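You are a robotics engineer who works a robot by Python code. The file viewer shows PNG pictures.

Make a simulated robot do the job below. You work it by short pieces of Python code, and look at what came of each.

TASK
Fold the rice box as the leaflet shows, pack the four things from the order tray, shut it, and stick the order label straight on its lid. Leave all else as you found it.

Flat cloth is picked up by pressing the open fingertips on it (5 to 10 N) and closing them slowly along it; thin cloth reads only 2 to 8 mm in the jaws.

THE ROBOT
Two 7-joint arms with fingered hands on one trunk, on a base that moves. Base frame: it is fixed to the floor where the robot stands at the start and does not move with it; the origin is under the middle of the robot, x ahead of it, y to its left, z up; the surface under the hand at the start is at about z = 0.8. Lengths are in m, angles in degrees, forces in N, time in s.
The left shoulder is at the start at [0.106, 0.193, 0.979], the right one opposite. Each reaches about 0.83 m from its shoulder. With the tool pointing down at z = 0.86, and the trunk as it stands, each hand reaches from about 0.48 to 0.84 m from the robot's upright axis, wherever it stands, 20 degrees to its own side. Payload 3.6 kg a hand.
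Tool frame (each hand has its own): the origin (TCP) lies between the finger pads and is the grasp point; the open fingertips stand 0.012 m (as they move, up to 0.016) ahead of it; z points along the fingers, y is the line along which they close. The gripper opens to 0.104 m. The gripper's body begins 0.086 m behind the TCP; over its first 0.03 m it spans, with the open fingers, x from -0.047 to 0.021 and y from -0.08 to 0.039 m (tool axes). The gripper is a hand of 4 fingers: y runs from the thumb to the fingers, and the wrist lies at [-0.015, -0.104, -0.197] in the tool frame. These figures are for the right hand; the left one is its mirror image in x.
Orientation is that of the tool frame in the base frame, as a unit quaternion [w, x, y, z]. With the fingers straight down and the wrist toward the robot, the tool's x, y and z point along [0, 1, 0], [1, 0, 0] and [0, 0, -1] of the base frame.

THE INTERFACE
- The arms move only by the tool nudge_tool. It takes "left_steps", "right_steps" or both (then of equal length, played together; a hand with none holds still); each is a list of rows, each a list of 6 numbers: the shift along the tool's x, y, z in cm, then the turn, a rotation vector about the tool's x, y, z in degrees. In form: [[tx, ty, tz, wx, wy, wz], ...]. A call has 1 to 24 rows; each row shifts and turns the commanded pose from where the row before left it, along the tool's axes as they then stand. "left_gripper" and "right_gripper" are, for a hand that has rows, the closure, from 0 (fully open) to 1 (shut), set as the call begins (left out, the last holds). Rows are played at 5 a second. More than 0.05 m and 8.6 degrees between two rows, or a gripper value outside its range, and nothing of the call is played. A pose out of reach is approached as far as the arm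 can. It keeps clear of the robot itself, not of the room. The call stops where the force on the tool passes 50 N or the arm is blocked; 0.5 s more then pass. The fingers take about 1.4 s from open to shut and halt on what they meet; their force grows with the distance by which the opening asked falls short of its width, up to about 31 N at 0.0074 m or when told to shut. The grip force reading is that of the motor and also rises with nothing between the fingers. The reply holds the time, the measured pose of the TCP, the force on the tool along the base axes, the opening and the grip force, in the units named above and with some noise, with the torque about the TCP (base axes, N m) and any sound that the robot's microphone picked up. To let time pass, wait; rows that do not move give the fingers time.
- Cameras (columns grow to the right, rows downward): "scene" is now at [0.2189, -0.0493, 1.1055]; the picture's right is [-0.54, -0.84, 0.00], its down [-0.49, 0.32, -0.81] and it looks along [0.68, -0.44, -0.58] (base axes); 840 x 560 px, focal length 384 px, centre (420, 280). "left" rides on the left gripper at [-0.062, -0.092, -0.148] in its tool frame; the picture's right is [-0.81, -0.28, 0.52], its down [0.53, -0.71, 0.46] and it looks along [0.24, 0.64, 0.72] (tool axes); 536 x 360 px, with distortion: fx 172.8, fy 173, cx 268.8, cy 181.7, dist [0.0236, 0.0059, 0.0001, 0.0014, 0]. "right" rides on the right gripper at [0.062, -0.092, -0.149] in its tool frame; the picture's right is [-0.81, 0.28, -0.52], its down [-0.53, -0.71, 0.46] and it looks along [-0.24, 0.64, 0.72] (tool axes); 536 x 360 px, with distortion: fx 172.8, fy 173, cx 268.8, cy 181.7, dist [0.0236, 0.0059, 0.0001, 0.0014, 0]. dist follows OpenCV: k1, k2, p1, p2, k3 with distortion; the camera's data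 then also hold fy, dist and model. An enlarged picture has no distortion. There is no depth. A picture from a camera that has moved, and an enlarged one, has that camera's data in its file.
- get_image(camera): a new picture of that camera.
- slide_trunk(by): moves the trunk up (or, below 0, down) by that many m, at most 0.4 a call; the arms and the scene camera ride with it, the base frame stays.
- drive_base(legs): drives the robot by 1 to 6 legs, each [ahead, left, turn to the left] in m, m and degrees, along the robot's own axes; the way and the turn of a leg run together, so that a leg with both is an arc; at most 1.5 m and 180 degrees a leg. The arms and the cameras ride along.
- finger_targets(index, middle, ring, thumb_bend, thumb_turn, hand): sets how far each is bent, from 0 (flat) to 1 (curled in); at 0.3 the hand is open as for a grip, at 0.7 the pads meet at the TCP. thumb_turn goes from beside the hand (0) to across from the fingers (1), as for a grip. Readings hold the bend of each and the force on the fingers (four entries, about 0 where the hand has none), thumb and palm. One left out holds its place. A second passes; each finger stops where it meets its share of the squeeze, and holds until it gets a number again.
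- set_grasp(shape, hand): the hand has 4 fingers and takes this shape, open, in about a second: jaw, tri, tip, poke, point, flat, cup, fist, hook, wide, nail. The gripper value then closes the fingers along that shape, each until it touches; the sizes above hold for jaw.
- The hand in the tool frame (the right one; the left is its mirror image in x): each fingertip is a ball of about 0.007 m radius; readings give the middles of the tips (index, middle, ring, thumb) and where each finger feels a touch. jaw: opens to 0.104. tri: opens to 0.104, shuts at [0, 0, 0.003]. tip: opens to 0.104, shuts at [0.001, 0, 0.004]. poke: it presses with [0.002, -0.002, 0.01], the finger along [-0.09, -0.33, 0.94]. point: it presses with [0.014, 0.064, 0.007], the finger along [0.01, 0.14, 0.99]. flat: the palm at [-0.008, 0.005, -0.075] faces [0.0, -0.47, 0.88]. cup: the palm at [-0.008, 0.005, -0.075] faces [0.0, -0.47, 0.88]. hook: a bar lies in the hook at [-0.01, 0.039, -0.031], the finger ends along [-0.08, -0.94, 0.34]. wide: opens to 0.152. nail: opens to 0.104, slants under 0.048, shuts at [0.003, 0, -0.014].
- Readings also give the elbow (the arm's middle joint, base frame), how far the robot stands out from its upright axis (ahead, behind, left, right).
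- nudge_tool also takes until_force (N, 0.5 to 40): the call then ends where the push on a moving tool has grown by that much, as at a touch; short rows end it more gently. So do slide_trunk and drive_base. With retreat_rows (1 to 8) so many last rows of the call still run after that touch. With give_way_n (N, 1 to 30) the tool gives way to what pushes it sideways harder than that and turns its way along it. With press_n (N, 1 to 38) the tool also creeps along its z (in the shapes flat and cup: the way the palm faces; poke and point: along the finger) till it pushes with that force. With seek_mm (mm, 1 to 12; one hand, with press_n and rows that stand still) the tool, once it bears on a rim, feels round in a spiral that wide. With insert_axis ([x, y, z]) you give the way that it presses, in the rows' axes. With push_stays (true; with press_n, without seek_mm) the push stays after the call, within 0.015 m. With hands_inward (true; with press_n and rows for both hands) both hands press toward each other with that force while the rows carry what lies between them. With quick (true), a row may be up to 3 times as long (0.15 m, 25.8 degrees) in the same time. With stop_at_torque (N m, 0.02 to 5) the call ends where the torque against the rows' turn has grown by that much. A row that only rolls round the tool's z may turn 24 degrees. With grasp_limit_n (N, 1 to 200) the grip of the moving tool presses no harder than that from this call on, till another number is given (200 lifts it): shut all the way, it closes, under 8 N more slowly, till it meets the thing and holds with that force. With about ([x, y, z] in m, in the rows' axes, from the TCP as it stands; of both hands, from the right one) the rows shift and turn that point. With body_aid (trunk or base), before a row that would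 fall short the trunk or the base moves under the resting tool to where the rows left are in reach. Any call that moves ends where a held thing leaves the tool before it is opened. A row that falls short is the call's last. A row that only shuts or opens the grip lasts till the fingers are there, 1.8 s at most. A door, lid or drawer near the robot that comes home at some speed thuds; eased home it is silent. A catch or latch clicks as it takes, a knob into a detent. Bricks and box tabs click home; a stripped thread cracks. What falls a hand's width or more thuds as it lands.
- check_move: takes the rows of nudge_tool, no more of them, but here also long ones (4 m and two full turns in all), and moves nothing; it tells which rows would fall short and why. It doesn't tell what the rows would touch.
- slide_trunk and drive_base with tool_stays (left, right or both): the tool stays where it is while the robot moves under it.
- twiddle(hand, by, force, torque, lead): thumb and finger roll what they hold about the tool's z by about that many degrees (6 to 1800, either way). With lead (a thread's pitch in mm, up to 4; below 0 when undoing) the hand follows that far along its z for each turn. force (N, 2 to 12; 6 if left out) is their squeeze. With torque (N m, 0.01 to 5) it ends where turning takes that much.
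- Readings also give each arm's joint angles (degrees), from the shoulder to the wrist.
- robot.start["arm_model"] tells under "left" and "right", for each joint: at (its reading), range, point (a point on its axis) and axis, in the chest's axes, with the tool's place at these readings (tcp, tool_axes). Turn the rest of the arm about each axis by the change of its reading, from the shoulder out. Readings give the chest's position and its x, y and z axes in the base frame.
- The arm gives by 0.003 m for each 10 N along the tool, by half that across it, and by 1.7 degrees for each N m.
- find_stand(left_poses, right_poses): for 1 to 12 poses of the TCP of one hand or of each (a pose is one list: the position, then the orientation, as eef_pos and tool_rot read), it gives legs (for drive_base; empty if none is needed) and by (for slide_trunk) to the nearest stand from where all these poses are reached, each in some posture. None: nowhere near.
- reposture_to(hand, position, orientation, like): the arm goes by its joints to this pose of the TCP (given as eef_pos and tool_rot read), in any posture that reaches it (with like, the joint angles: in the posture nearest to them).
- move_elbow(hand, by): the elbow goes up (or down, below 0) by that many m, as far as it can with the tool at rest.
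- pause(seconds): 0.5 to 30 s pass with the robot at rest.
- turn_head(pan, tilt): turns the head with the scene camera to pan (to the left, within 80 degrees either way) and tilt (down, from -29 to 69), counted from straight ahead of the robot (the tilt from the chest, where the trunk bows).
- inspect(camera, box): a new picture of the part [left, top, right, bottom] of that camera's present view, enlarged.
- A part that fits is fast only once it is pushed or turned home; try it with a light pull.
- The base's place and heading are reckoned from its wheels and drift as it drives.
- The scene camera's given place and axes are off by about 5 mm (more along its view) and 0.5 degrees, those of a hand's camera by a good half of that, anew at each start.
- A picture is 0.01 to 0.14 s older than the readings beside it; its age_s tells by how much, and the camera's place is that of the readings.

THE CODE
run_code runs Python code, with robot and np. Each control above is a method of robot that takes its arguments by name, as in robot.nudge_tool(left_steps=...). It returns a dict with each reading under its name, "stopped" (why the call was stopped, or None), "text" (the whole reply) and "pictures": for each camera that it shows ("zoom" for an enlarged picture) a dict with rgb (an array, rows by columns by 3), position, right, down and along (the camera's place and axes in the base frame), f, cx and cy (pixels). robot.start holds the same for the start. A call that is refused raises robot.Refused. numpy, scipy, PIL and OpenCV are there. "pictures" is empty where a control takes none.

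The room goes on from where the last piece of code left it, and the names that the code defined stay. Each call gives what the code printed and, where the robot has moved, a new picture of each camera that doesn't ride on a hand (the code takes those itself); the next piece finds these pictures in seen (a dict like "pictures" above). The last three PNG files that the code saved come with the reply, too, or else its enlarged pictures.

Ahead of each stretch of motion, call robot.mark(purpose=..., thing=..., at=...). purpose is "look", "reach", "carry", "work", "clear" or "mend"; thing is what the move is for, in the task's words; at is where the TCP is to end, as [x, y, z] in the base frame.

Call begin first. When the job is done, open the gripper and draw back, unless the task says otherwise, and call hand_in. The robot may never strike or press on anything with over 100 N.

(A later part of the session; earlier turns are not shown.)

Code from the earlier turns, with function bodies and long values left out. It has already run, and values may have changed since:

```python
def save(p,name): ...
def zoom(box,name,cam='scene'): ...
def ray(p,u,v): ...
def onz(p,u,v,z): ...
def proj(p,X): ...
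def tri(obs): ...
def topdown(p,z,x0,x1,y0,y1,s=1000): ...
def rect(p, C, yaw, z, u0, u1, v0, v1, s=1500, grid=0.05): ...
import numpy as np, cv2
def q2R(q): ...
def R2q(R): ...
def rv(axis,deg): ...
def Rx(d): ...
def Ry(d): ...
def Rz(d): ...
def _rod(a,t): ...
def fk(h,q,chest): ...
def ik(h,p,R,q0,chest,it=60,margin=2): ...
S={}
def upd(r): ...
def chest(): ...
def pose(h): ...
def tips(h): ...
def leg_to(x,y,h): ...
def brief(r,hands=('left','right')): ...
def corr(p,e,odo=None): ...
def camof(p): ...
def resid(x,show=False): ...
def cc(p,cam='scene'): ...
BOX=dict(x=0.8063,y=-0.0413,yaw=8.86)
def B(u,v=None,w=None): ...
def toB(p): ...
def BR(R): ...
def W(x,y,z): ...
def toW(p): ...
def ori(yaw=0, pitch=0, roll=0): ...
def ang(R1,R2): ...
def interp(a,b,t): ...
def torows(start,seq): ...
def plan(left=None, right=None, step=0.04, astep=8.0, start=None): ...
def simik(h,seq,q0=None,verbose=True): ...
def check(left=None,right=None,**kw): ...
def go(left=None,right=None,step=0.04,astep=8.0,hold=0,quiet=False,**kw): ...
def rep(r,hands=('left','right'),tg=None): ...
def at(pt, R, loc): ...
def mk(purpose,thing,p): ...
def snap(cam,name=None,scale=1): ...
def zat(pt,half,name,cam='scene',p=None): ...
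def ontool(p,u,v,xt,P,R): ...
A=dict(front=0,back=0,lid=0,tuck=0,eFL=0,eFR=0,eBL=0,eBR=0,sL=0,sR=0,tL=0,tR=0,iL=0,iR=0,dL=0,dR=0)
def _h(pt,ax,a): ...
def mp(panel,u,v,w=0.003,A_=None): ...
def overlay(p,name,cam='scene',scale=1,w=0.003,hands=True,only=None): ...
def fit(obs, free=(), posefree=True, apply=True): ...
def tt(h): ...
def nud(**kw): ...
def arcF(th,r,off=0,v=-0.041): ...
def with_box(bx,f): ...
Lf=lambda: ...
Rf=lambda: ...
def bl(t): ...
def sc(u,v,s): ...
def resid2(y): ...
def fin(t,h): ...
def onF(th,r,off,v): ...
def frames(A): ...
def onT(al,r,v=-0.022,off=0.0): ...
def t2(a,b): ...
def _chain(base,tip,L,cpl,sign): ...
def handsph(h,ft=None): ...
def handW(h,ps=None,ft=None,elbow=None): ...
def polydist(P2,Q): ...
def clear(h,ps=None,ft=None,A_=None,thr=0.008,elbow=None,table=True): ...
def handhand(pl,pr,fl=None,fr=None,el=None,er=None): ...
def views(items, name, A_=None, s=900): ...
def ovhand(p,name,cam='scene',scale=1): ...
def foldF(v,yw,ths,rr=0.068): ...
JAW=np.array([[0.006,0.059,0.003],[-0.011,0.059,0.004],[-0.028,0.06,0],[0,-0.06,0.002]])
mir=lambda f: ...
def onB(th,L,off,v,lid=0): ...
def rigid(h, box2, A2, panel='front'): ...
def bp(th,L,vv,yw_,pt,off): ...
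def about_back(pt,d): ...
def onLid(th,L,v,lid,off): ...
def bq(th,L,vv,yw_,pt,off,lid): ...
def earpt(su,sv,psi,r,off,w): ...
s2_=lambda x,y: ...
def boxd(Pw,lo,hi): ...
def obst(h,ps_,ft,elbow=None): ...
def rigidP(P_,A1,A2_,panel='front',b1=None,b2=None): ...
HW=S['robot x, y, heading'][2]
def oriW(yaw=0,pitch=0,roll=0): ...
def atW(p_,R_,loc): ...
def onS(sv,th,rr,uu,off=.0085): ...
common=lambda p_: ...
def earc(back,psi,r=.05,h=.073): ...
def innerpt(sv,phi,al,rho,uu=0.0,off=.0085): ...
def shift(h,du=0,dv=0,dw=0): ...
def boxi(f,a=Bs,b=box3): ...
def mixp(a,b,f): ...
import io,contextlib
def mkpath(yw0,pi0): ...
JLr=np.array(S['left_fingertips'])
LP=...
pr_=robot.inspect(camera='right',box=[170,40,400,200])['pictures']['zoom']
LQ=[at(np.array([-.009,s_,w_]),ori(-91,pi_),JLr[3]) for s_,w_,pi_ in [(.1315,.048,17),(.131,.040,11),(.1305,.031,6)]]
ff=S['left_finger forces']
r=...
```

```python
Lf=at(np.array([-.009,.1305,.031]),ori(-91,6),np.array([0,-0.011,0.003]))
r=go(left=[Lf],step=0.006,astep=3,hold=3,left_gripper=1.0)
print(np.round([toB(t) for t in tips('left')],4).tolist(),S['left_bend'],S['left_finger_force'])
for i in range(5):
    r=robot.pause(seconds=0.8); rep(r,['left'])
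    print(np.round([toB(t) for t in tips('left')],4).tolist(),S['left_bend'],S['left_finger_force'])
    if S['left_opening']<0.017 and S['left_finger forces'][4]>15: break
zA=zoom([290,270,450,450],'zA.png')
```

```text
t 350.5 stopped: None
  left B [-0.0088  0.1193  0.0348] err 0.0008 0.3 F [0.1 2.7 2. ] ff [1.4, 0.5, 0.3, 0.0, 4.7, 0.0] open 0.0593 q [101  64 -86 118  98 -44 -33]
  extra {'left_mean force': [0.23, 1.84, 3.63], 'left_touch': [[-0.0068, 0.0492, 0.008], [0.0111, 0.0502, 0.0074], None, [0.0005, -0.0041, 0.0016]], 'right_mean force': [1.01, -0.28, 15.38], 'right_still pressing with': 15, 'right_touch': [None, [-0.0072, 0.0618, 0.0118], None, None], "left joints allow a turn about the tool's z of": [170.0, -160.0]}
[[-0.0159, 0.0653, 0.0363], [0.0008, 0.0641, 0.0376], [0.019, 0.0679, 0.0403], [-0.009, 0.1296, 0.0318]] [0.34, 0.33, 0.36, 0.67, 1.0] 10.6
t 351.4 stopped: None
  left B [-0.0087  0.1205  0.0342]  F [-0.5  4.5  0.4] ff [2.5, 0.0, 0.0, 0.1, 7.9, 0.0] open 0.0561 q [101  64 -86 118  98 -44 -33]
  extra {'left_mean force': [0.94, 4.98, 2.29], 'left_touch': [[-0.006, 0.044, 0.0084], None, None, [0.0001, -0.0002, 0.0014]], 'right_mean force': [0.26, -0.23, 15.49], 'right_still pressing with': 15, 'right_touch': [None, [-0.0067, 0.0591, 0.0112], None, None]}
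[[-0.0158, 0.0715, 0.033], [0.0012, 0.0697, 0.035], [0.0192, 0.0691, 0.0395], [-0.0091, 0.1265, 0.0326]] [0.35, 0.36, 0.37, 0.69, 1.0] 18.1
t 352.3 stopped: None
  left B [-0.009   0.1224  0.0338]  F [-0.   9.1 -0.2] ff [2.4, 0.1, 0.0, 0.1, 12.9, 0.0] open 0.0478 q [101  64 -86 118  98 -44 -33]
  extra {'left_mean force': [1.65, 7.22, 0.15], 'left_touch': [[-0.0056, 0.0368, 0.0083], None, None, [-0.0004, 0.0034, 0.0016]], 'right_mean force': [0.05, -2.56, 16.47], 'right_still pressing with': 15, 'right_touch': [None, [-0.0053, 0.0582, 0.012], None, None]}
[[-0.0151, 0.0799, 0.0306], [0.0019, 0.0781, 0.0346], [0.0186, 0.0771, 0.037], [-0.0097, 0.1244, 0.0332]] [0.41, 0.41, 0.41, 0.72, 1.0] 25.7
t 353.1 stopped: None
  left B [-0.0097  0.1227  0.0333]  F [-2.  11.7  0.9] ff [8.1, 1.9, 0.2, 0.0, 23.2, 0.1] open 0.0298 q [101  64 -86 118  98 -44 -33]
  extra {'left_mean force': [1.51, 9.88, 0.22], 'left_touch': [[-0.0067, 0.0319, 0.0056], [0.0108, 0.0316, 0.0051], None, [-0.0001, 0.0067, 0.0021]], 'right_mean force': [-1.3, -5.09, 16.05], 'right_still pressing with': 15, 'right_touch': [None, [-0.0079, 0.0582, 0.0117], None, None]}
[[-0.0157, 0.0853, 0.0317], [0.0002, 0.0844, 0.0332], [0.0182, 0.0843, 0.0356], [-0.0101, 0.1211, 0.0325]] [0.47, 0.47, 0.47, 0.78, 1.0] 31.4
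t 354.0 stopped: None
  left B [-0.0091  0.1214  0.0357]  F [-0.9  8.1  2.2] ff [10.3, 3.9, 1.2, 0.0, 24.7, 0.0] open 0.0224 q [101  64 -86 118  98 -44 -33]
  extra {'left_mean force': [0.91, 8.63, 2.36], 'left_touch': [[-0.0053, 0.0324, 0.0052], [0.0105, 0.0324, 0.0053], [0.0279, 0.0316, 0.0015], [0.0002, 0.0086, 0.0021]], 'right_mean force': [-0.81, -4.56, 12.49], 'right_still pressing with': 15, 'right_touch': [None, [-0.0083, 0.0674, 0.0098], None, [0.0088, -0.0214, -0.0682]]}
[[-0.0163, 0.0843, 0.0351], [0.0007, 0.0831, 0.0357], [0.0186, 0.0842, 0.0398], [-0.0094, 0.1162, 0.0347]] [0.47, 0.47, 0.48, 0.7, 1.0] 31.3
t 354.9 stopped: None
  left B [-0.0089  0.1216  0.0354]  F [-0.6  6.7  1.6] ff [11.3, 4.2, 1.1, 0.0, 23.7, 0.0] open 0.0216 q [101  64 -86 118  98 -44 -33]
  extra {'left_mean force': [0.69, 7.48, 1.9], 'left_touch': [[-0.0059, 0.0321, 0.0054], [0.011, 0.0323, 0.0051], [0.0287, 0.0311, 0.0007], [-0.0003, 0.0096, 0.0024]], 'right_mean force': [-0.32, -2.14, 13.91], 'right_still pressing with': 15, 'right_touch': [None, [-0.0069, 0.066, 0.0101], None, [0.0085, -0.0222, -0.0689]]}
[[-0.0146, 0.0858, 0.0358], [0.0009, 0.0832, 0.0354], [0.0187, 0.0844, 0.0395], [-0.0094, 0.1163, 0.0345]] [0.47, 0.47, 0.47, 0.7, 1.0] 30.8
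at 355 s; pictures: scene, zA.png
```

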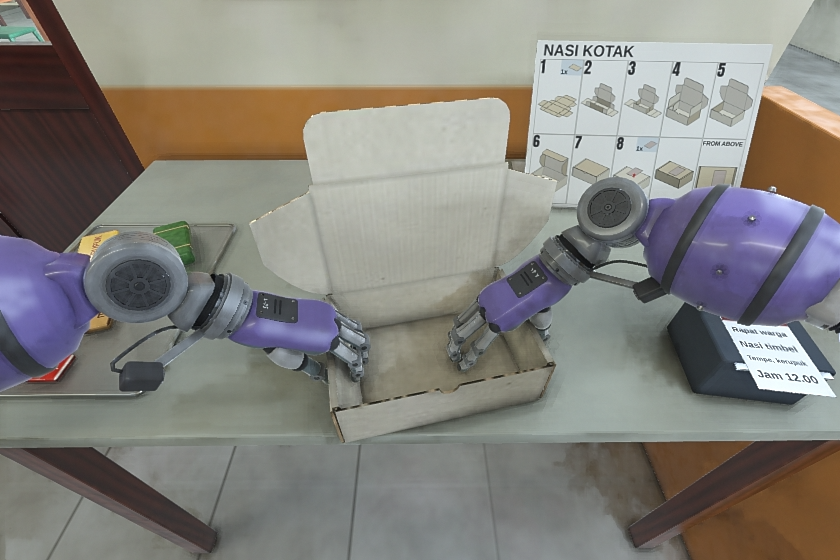

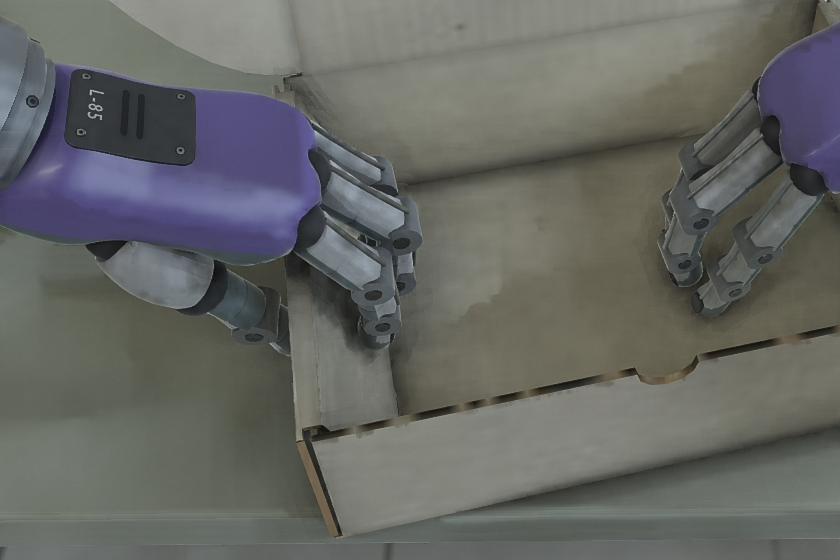

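```python
Ru=[shift('right',0,-.008,.03),shift('right',-.005,-.02,.10)]
mk('clear','right hand off the base',Ru[-1])
r=go(right=Ru,step=0.03)
rep(r,['left'])
for i in range(4):
    print(np.round([toB(t) for t in tips('left')],4).tolist(),S['left_bend'],S['left_finger_force'])
    if S['left_opening']<0.016 and S['left_finger forces'][4]>15: break
    r=robot.pause(seconds=0.8); rep(r,['left'])
zA=zoom([290,270,450,450],'zA.png')
pr_=robot.inspect(camera='right',box=[170,40,400,240])['pictures']['zoom']; save(pr_,'r0.png')
```

```text
t 356.6 stopped: None
  right B [-0.0111 -0.1303  0.103 ] err 0.0085 2.0 F [-0.5 -0.1 -0.1] ff [0.1, 0.0, 0.0, 0.1, 0.1, 0.1] open 0.0989 q [110  47 -79  93 116 -77 -66]
  extra {'left_touch': [[-0.0067, 0.0286, 0.0036], [0.0114, 0.0287, 0.0022], [0.0275, 0.0284, 0.0002], [0.0008, 0.0119, 0.0009]], "right joints allow a turn about the tool's z of": [210.0, -120.0]}
t 356.6 stopped: None
  left B [-0.0097  0.1184  0.0345]  F [ 0.   0.8 -1. ] ff [12.2, 4.8, 2.9, 0.0, 20.0, 0.0] open 0.0188 q [101  64 -86 118  98 -43 -33]
  extra {'left_touch': [[-0.0067, 0.0286, 0.0036], [0.0114, 0.0287, 0.0022], [0.0275, 0.0284, 0.0002], [0.0008, 0.0119, 0.0009]], "right joints allow a turn about the tool's z of": [210.0, -120.0]}
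[[-0.0155, 0.0859, 0.0336], [0.0002, 0.0836, 0.0361], [0.0177, 0.0848, 0.0385], [-0.0109, 0.1099, 0.0338]] [0.5, 0.5, 0.5, 0.33, 1.0] 31.0
t 357.4 stopped: None
  left B [-0.0096  0.1185  0.0345]  F [-0.1 -0.6  0.3] ff [11.7, 4.8, 2.9, 0.0, 19.6, 0.0] open 0.0186 q [101  64 -86 118  98 -43 -33]
  extra {'left_mean force': [-0.25, 0.24, 0.19], 'left_touch': [[-0.006, 0.0283, 0.004], [0.011, 0.0288, 0.0032], [0.0278, 0.0277, 0.0003], [-0.0002, 0.0122, 0.0007]], 'right_mean force': [-0.11, -0.22, -0.11]}
[[-0.0158, 0.0852, 0.0347], [0.0008, 0.0857, 0.0343], [0.0177, 0.0849, 0.0385], [-0.0109, 0.11, 0.0338]] [0.51, 0.51, 0.51, 0.33, 1.0] 30.6
t 358.3 stopped: None
  left B [-0.0096  0.1185  0.0344]  F [-0.4  0.2 -0.1] ff [11.6, 4.6, 2.5, 0.1, 18.9, 0.1] open 0.0179 q [101  64 -86 118  98 -43 -33]
  extra {'left_mean force': [-0.47, 0.29, 0.06], 'left_touch': [[-0.0058, 0.0283, 0.0032], [0.0098, 0.027, 0.0035], [0.0281, 0.0273, 0.0002], [0.0006, 0.0135, 0.0009]], 'right_mean force': [0.18, 0.0, -0.16]}
[[-0.016, 0.0856, 0.0341], [-0.0002, 0.0858, 0.0349], [0.0177, 0.0871, 0.0375], [-0.0097, 0.1115, 0.035]] [0.51, 0.51, 0.51, 0.32, 1.0] 31.0
t 359.1 stopped: None
  left B [-0.0096  0.1185  0.0344]  F [-0.5  0.6  0.8] ff [11.4, 4.4, 2.3, 0.0, 18.2, 0.0] open 0.0176 q [101  64 -86 118  98 -43 -33]
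  extra {'left_mean force': [-0.08, 0.64, 0.23], 'left_touch': [[-0.0057, 0.0271, 0.0033], [0.0095, 0.026, 0.0033], [0.0278, 0.0272, -0.0014], [-0.0002, 0.0148, 0.0014]], 'right_mean force': [0.09, 0.28, 0.1]}
[[-0.0164, 0.0876, 0.035], [-0.0002, 0.0858, 0.0349], [0.0178, 0.087, 0.0388], [-0.0098, 0.1092, 0.0355]] [0.52, 0.51, 0.52, 0.32, 1.0] 31.3
t 359.9 stopped: None
  left B [-0.0096  0.1184  0.0344]  F [0.3 0.2 0. ] ff [11.8, 3.8, 2.6, 0.0, 18.4, 0.0] open 0.0167 q [101  64 -86 118  98 -43 -33]
  extra {'left_mean force': [-0.22, -0.02, -0.1], 'left_touch': [[-0.005, 0.0263, 0.0034], [0.0093, 0.0261, 0.0028], [0.0282, 0.026, 0.0003], [-0.0002, 0.0144, -0.0007]], 'right_mean force': [-0.03, -0.07, 0.14]}
at 360 s; pictures: scene, zA.png, r0.png
```

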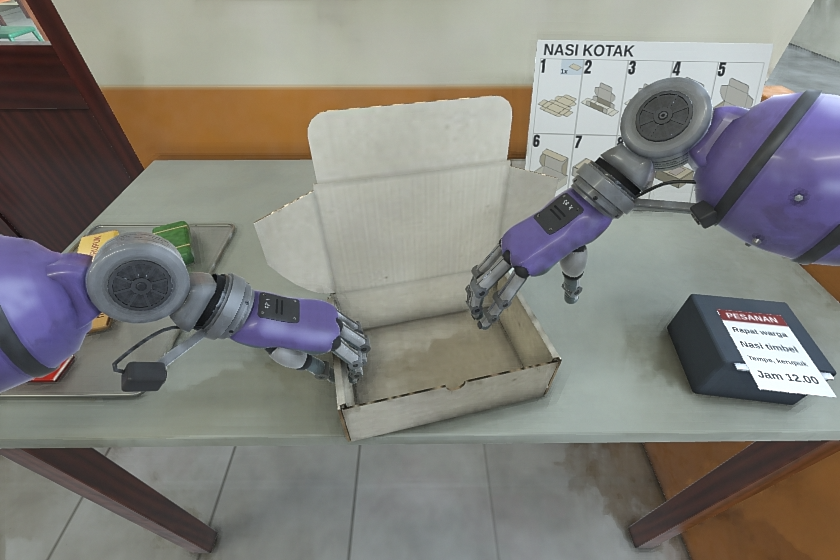

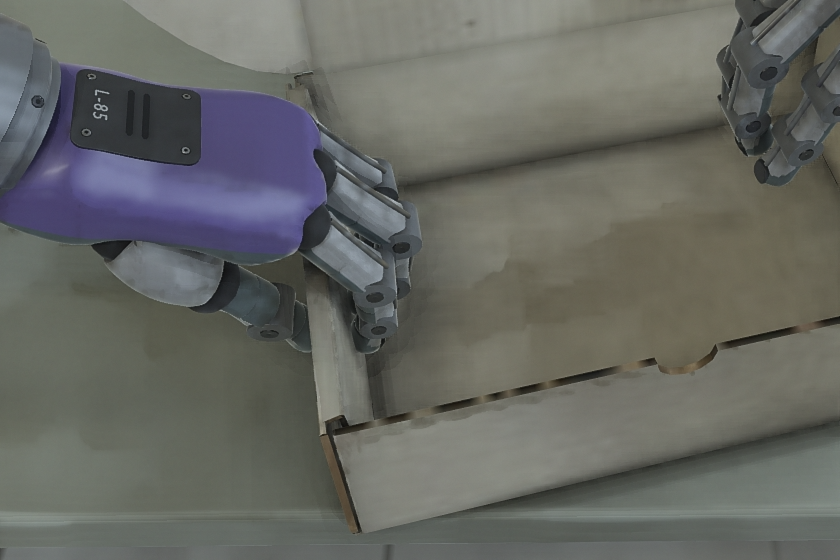

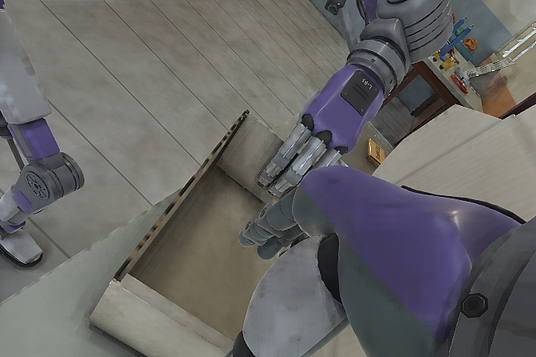

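```python
A.update(sL=90,tL=90,iL=90,eFL=90,eBL=90)
ps=snap('scene','s0.png',2)
zB=zoom([480,320,590,420],'zB.png')
r=robot.pause(seconds=0.5); rep(r,['left'])
```

```text
t 360.4 stopped: None
  left B [-0.0095  0.1186  0.0344]  F [ 0.   0.8 -0.3] ff [11.5, 4.2, 1.7, 0.0, 17.0, 0.0] open 0.0162 q [101  64 -86 118  98 -43 -33]
  extra {'left_mean force': [-0.12, -0.43, -0.13], 'left_touch': [[-0.0064, 0.0257, 0.002], [0.0098, 0.0252, 0.0031], [0.0271, 0.025, -0.0013], [0.0001, 0.0143, 0.0001]], 'right_mean force': [-0.16, -0.42, -0.67]}
at 360 s; pictures: scene, s0.png, zB.png
```

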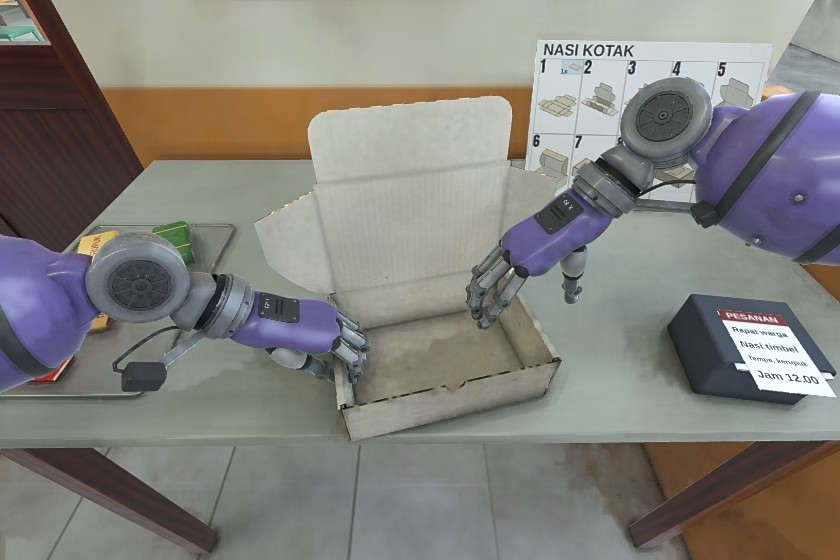

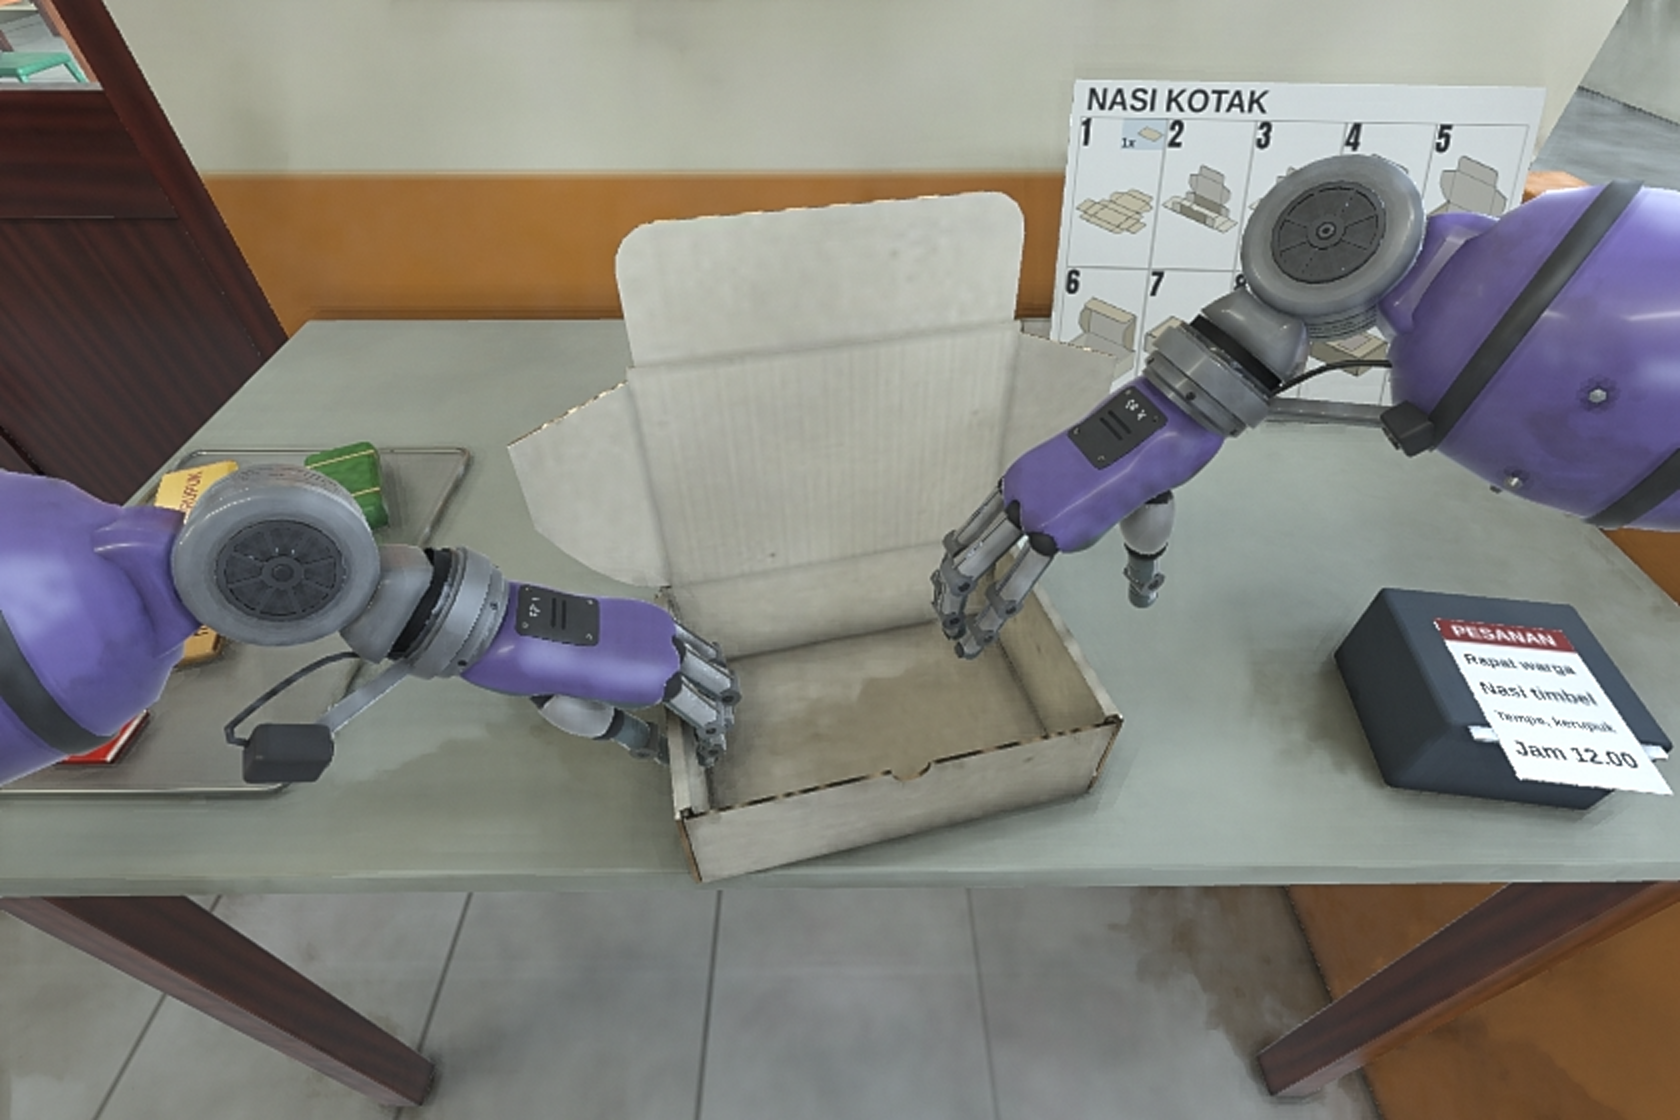

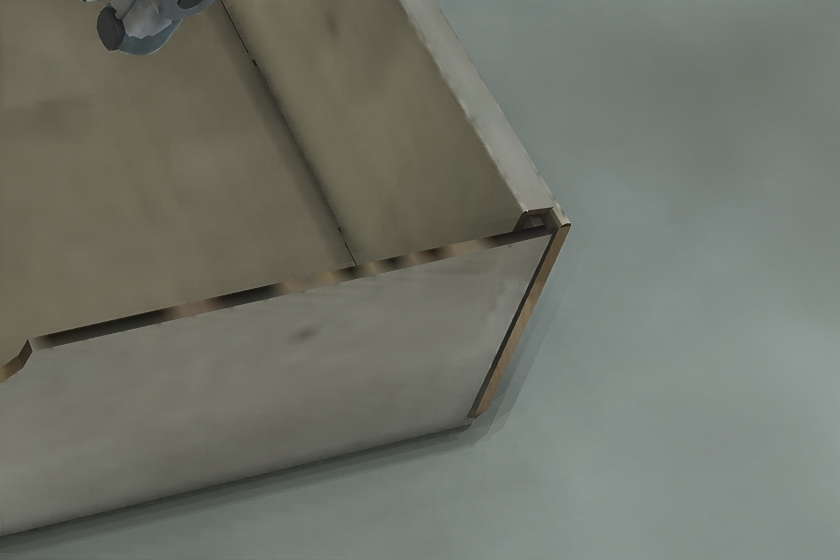

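```python
obs=[(ps,'scene',('sL',-0.0805,0.123,0.0015),s2_(699,881)),(ps,'scene',('sL',-0.0805,0.2015,0.0015),s2_(677,820)),(zB,'scene',('sR',-0.0805,-0.2015,0.0015),(566,225)),(zB,'scene',('sR',-0.0805,-0.123,0.0015),(477,417)),(zB,'scene',('front',-0.157,-0.12,0.0015),(553,229)),(ps,'scene',('back',0.157,0.12,0.0015),s2_(662,589)),(ps,'scene',('lid',0.311,0.113),s2_(627,369)),(ps,'scene',('lid',0.311,-0.113),s2_(1023,320))]
fit(obs,free=('back','front'))
print(toW(B(0,0,0)),BOX['yaw']-HW)
c_=W(0.51,0.04,0.8); box4=dict(x=c_[0],y=c_[1],yaw=HW-2)
Bs=dict(BOX)
Lg=[rigid('left',boxi(f,Bs,box4),A) for f in (0.15,0.5,1.0)]
Rrest=atW((0.34,-0.33,0.93),ori(55,0),np.zeros(3))
Rg=[mixp(pose('right'),Rrest,f) for f in (.35,.7,1)]
Rg[0]=(Rg[0][0]+[0,0,.015],Rg[0][1]); Rg[1]=(Rg[1][0]+[0,0,.015],Rg[1][1])
for P_ in Rg: print(obst('right',P_,JAW),clear('right',P_,JAW,thr=.02))
check(left=Lg,right=Rg)
```

```text
fit [  0.6427  -0.0066 -11.2124] {'back': np.float64(85.7), 'front': np.float64(88.6)} res mm [1.3 2.2 0.8 1.3 1.  0.9 0.3 0.6]
[ 0.477  -0.0182  0.8   ] 13.987592943874933
 
 
 
left rows 8 worst [0. 0. 7.] q [101  55 -80  88 120 -66 -72] elbowW [0.2716 0.4327 1.0587]
right rows 8 worst [0. 0. 7.] q [108 108 -79 128 116 -57 -42] elbowW [ 0.0129 -0.4981  1.1435]
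every row is in reach
left fingertips at the last pose, as now bent (base frame): [[0.732, 0.137, 0.835], [0.746, 0.13, 0.835], [0.761, 0.122, 0.838], [0.747, 0.152, 0.836]]
right fingertips at the last pose, as now bent (base frame): [[0.433, -0.197, 0.928], [0.442, -0.211, 0.927], [0.451, -0.226, 0.931], [0.334, -0.26, 0.929]]
at 360 s; pictures: scene
```

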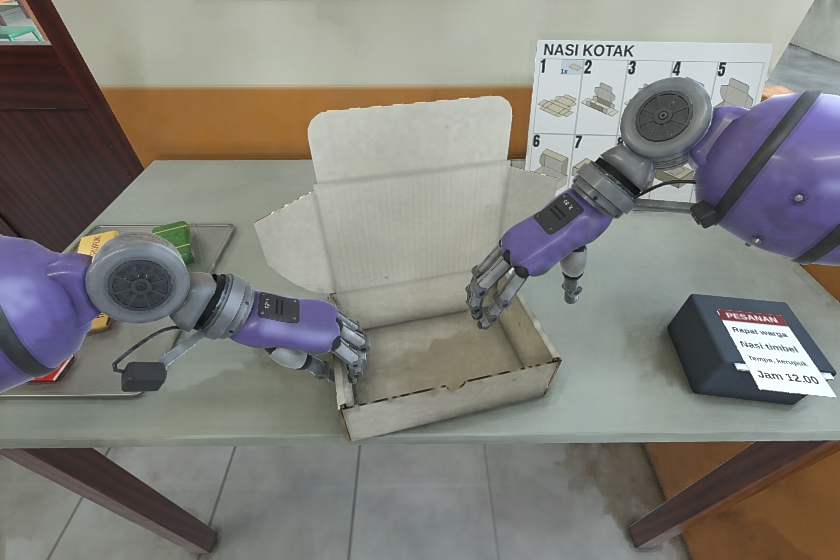

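```python
pc=cc(ps,'scene')
def wpt(px,z): return np.round(toW(onz(pc,*s2_(*px),z)),3)
IT0={'rice':([(304,455),(371,441),(389,515),(316,531)],0.838),'kerupuk':([(160,472),(236,460),(222,527),(143,542)],0.818),'tempe':([(118,622),(233,603),(219,648),(99,672)],0.82),'sambal':([(58,711),(148,708),(112,760),(20,763)],0.81)}
for k,(pp,z) in IT0.items():
    q=np.array([wpt(x,z) for x in pp]); print(k,q.mean(0),[round(float(np.linalg.norm(q[i]-q[(i+1)%4])),3) for i in range(4)],round(float(np.degrees(np.arctan2(*(q[0]-q[3]+q[1]-q[2])[[1,0]]))),1),round(float(np.degrees(np.arctan2(*(q[0]-q[1]+q[3]-q[2])[[1,0]]))),1))
print(wpt((466,450),.81),wpt((190,452),.81),wpt((285,790),.81),wpt((0,792),.81))
print(S['stands out'],S['trunk travel left (down, up)'],toW(np.array(S['chest position'])))
```

```text
rice [0.6883 0.4205 0.838 ] [0.055, 0.117, 0.053, 0.114] 30.7 112.3
kerupuk [0.6915 0.565  0.818 ] [0.061, 0.099, 0.057, 0.101] 24.8 107.8
tempe [0.5365 0.486  0.82  ] [0.076, 0.045, 0.073, 0.048] 20.0 105.5
sambal [0.4602 0.499  0.81  ] [0.059, 0.039, 0.057, 0.04] 4.3 92.5
[0.773 0.358 0.81 ] [0.769 0.618 0.81 ] [0.421 0.347 0.81 ] [0.419 0.523 0.81 ]
[0.59, 0.272, 0.526, 0.473] [-0.355, 0.181] [0.0624 0.0003 1.1331]
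at 360 s; pictures: none, as the robot has not moved
```

```python
def chk(**kw):
    buf=io.StringIO()
    with contextlib.redirect_stdout(buf): check(**kw)
    t=buf.getvalue(); print(' '.join(l for l in t.split('\n') if 'fingertips' not in l)[:420])
for p_,yw,pi_ in [((0.33,-0.45,0.94),20,0),((0.33,-0.47,0.94),0,10),((0.36,-0.5,0.95),10,0),((0.30,-0.5,0.93),-10,10)]:
    Rr_=atW(p_,ori(yw,pi_),np.zeros(3)); m_=mixp(pose('right'),Rr_,.5); m_=(m_[0]+Rz(HW)@np.array([0.02,0,.03]),m_[1])
    print(p_,yw,obst('right',m_,JAW),obst('right',Rr_,JAW)); chk(right=[m_,Rr_])
```

```text
(0.33, -0.45, 0.94) 20  
right rows 12 worst [0. 0. 0.] q [109 120 -81 121 109 -52 -24] elbowW [-0.0511 -0.4759  1.1544] every row is in reach 
(0.33, -0.47, 0.94) 0  
right rows 14 worst [ 0.  0. 13.] q [104 129 -84 128  95 -30  -2] elbowW [-0.088  -0.4519  1.1783] every row is in reach 
(0.36, -0.5, 0.95) 10  
right rows 14 worst [0. 0. 0.] q [110 115 -79 111 105 -53 -17] elbowW [-0.0261 -0.4865  1.1498] every row is in reach 
(0.3, -0.5, 0.93) -10  
right rows 16 worst [ 0.  0. 15.] q [102 135 -87 129  86 -26   9] elbowW [-0.1094 -0.4343  1.1884] every row is in reach
at 360 s; pictures: scene
```

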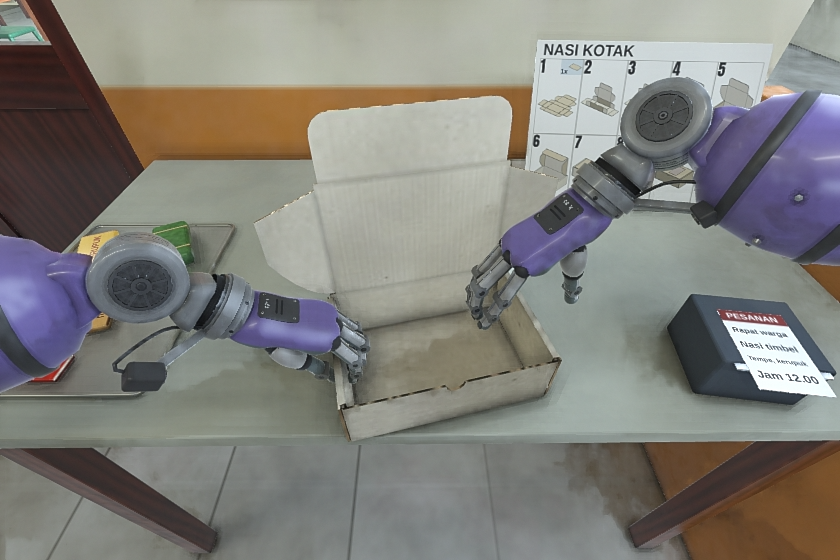

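```python
Rrest=atW((0.45,-0.25,0.93),ori(75,0),np.zeros(3))
Rg=[mixp(pose('right'),Rrest,f) for f in (.4,.75,1)]
chk(left=Lg,right=Rg)
mk('carry','rice box, set square for packing',Lg[-1])
r=go(left=Lg,right=Rg,step=0.025,astep=5,hold=2)
BOX.update(box4)
print(S['left_opening'],S['left_touch'])
ps=snap('scene','s0.png',2); overlay(ps,'o0.png','scene',2)
```

```text
left rows 6 worst [0. 0. 2.] q [101  55 -80  88 120 -65 -72] elbowW [0.2717 0.4327 1.0589] right rows 6 worst [0. 0. 0.] q [110  76 -77 110 114 -67 -46] elbowW [ 0.1811 -0.4883  1.1096] every row is in reach 
t 362.5 stopped: None
  left B [0.0745 0.1858 0.0336] err 0.0014 0.3 F [0.2 1.  0.1] ff [13.2, 3.8, 2.1, 0.1, 19.2, 0.0] open 0.0161 q [100  55 -78  88 119 -66 -73]
  right B [-0.0818 -0.219   0.1303] err 0.0008 0.4 F [-0.1  0.1 -0.8] ff [0.0, 0.1, 0.0, 0.0, 0.0, 0.0] open 0.0989 q [109  76 -75 110 114 -66 -46]
  extra {'left_mean force': [0.36, 0.44, 0.06], 'left_touch': [[-0.0065, 0.0252, 0.0023], [0.0103, 0.0248, 0.0025], [0.0271, 0.0245, -0.0007], [-0.0005, 0.0157, -0.0004]], 'right_mean force': [-0.16, -0.12, 0.06], "left joints allow a turn about the tool's z of": [120.0, -210.0], "right joints allow a turn about the tool's z of": [180.0, -150.0]}
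0.0161 [[-0.0065, 0.0252, 0.0023], [0.0103, 0.0248, 0.0025], [0.0271, 0.0245, -0.0007], [-0.0005, 0.0157, -0.0004]]
at 363 s; pictures: scene, s0.png, o0.png
```

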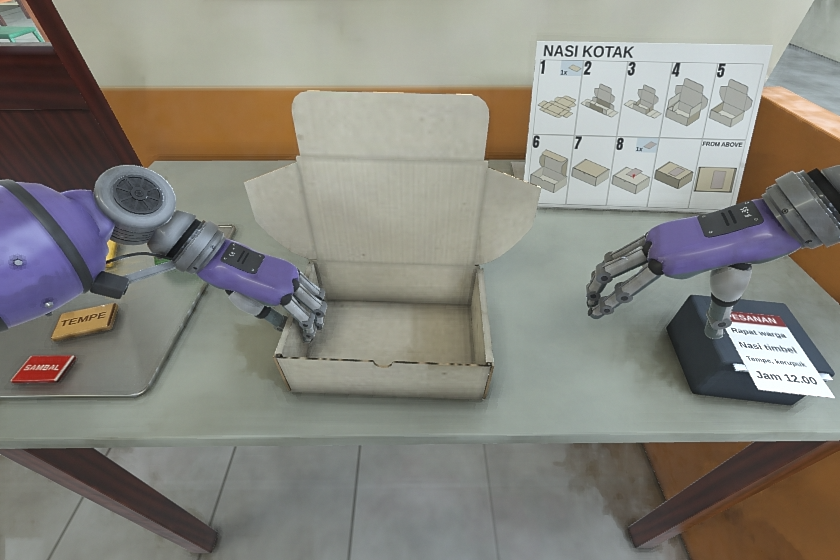

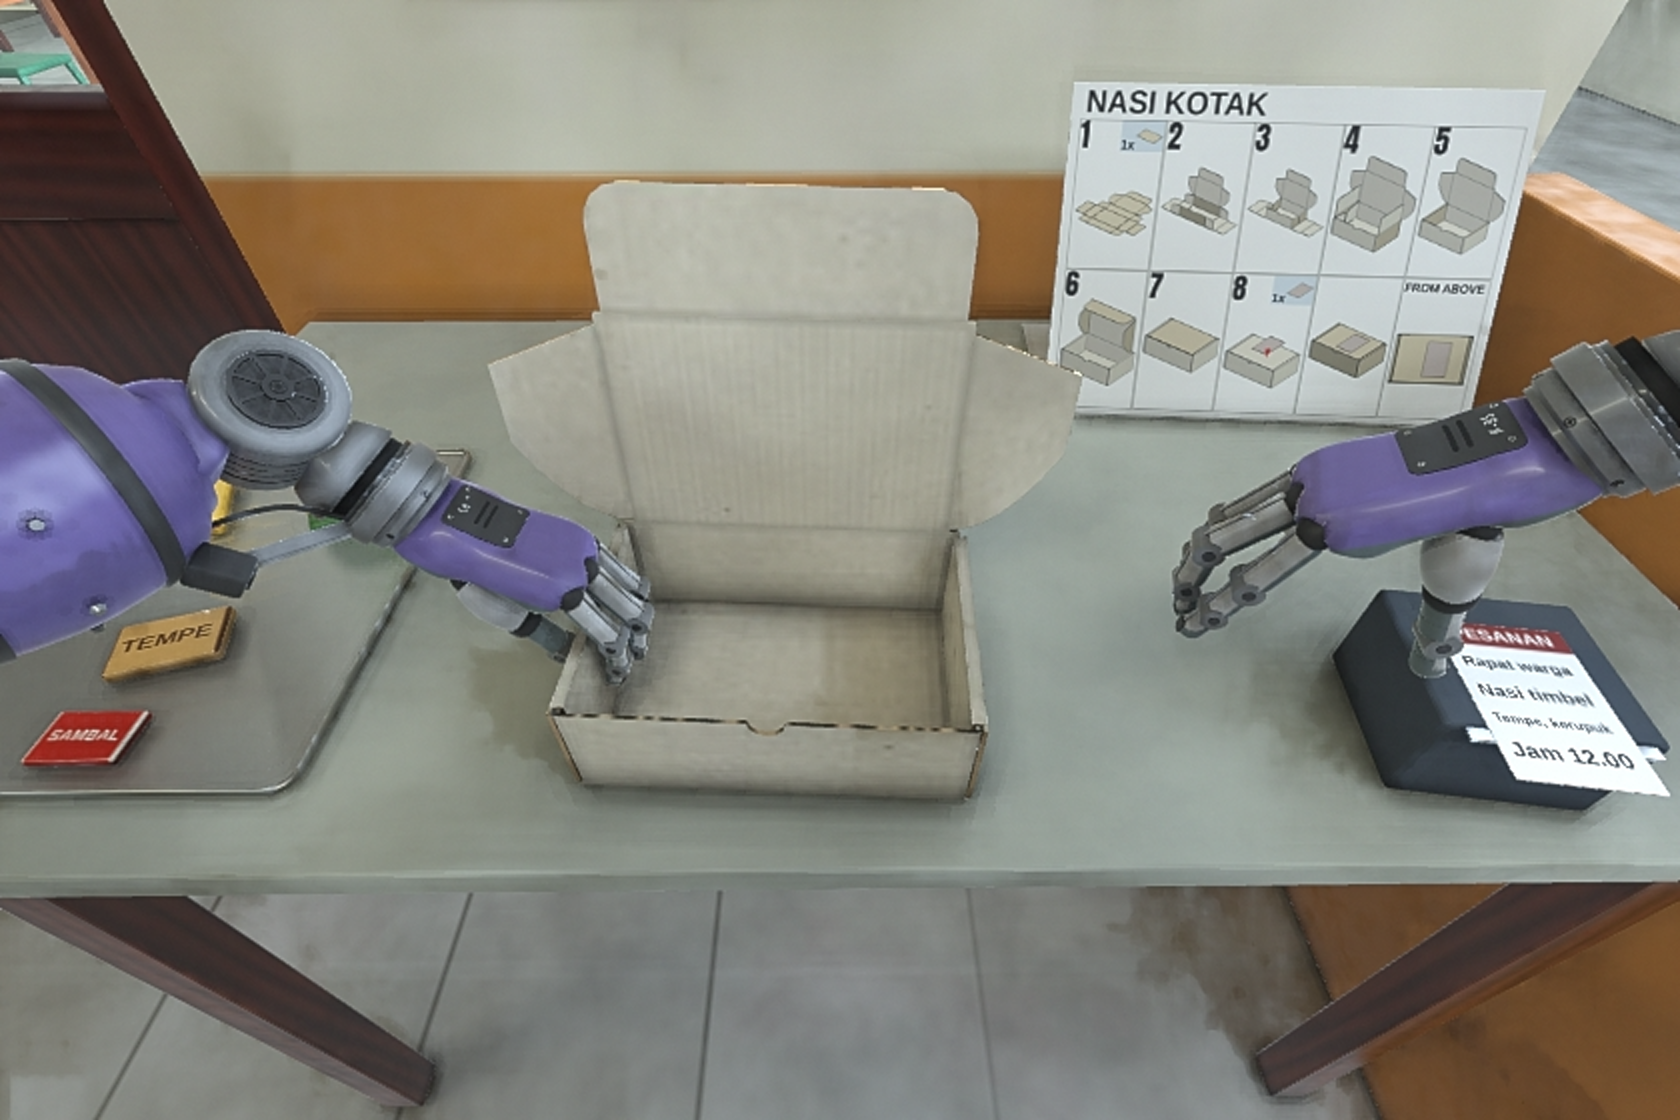

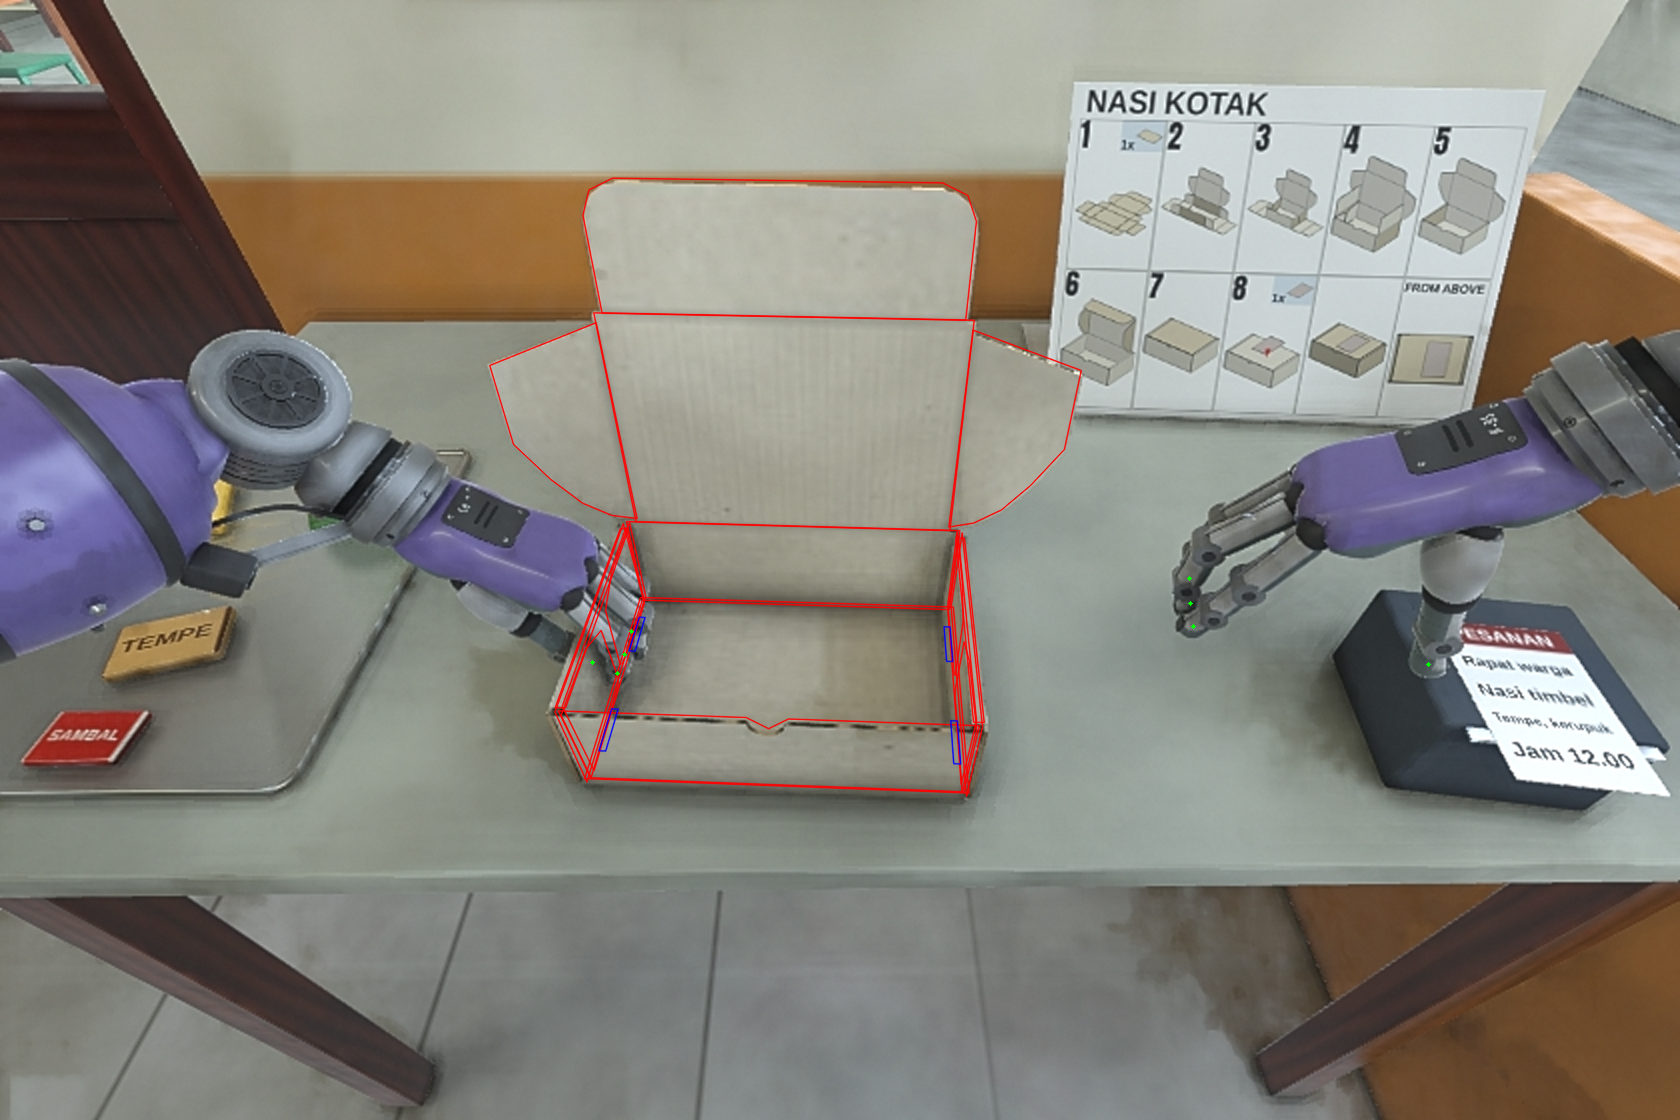

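```python
p0,R0=pose('left')
Lwait=atW((0.39,0.31,0.94),ori(-60,0),np.zeros(3))
up1=shift('left',-0.005,0,0.085)
chk(left=[up1,Lwait])
mk('clear','left hand off the folded box',up1)
r=go(left=[(p0,R0),(p0+[0,0,.0005],R0),(p0+[0,0,.001],R0),(p0+[0,0,.003],R0),up1],step=0.03,left_gripper=0.1)
zA=zoom([265,250,415,400],'zA.png')
pr_=robot.inspect(camera='right',box=[120,40,380,240])['pictures']['zoom']; save(pr_,'r0.png')
```

```text
left rows 8 worst [0. 0. 3.] q [108  96 -75 121 115 -61 -41] elbowW [0.078  0.5047 1.1321] every row is in reach 
t 365.6 stopped: None
  left B [-0.0149  0.1384  0.1211] err 0.0030 0.2 F [-0.4  0.9  0.5] ff [0.0, 0.1, 0.0, 0.1, 0.0, 0.1] open 0.0925 q [109  58 -76  93 122 -73 -64]
  extra {"left joints allow a turn about the tool's z of": [130.0, -210.0], 'heard': 'click, click, click, click'}
at 366 s; pictures: scene, zA.png, r0.png
```

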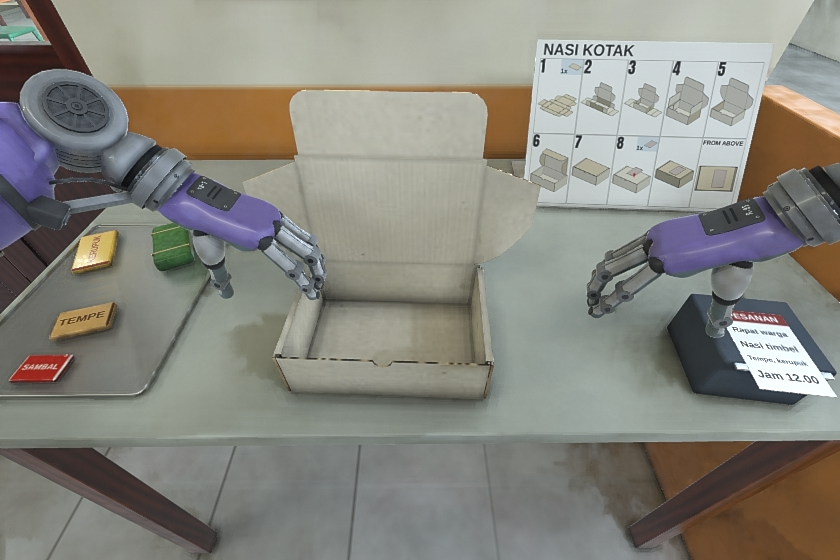

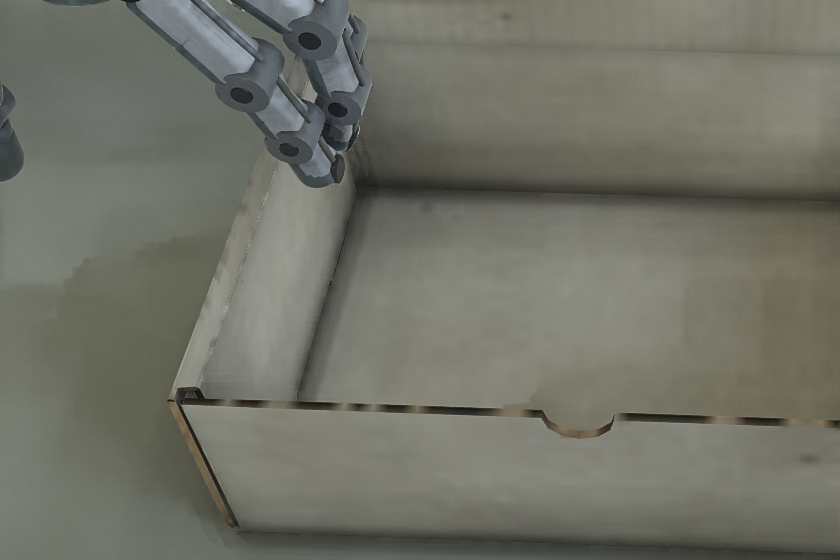

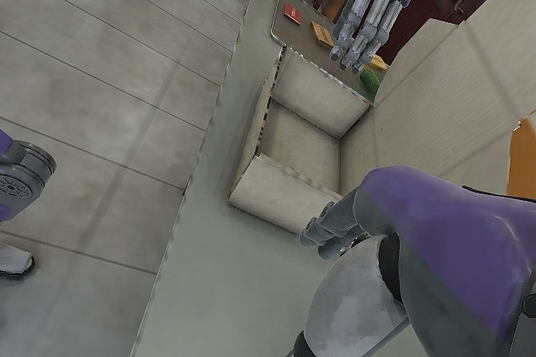

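```python
zi1=zoom([60,205,210,290],'zi1.png'); zi2=zoom([0,290,150,400],'zi2.png'); zi3=zoom([460,250,510,380],'zi3.png')
```

```text
at 366 s; pictures: zi1.png, zi2.png, zi3.png
```

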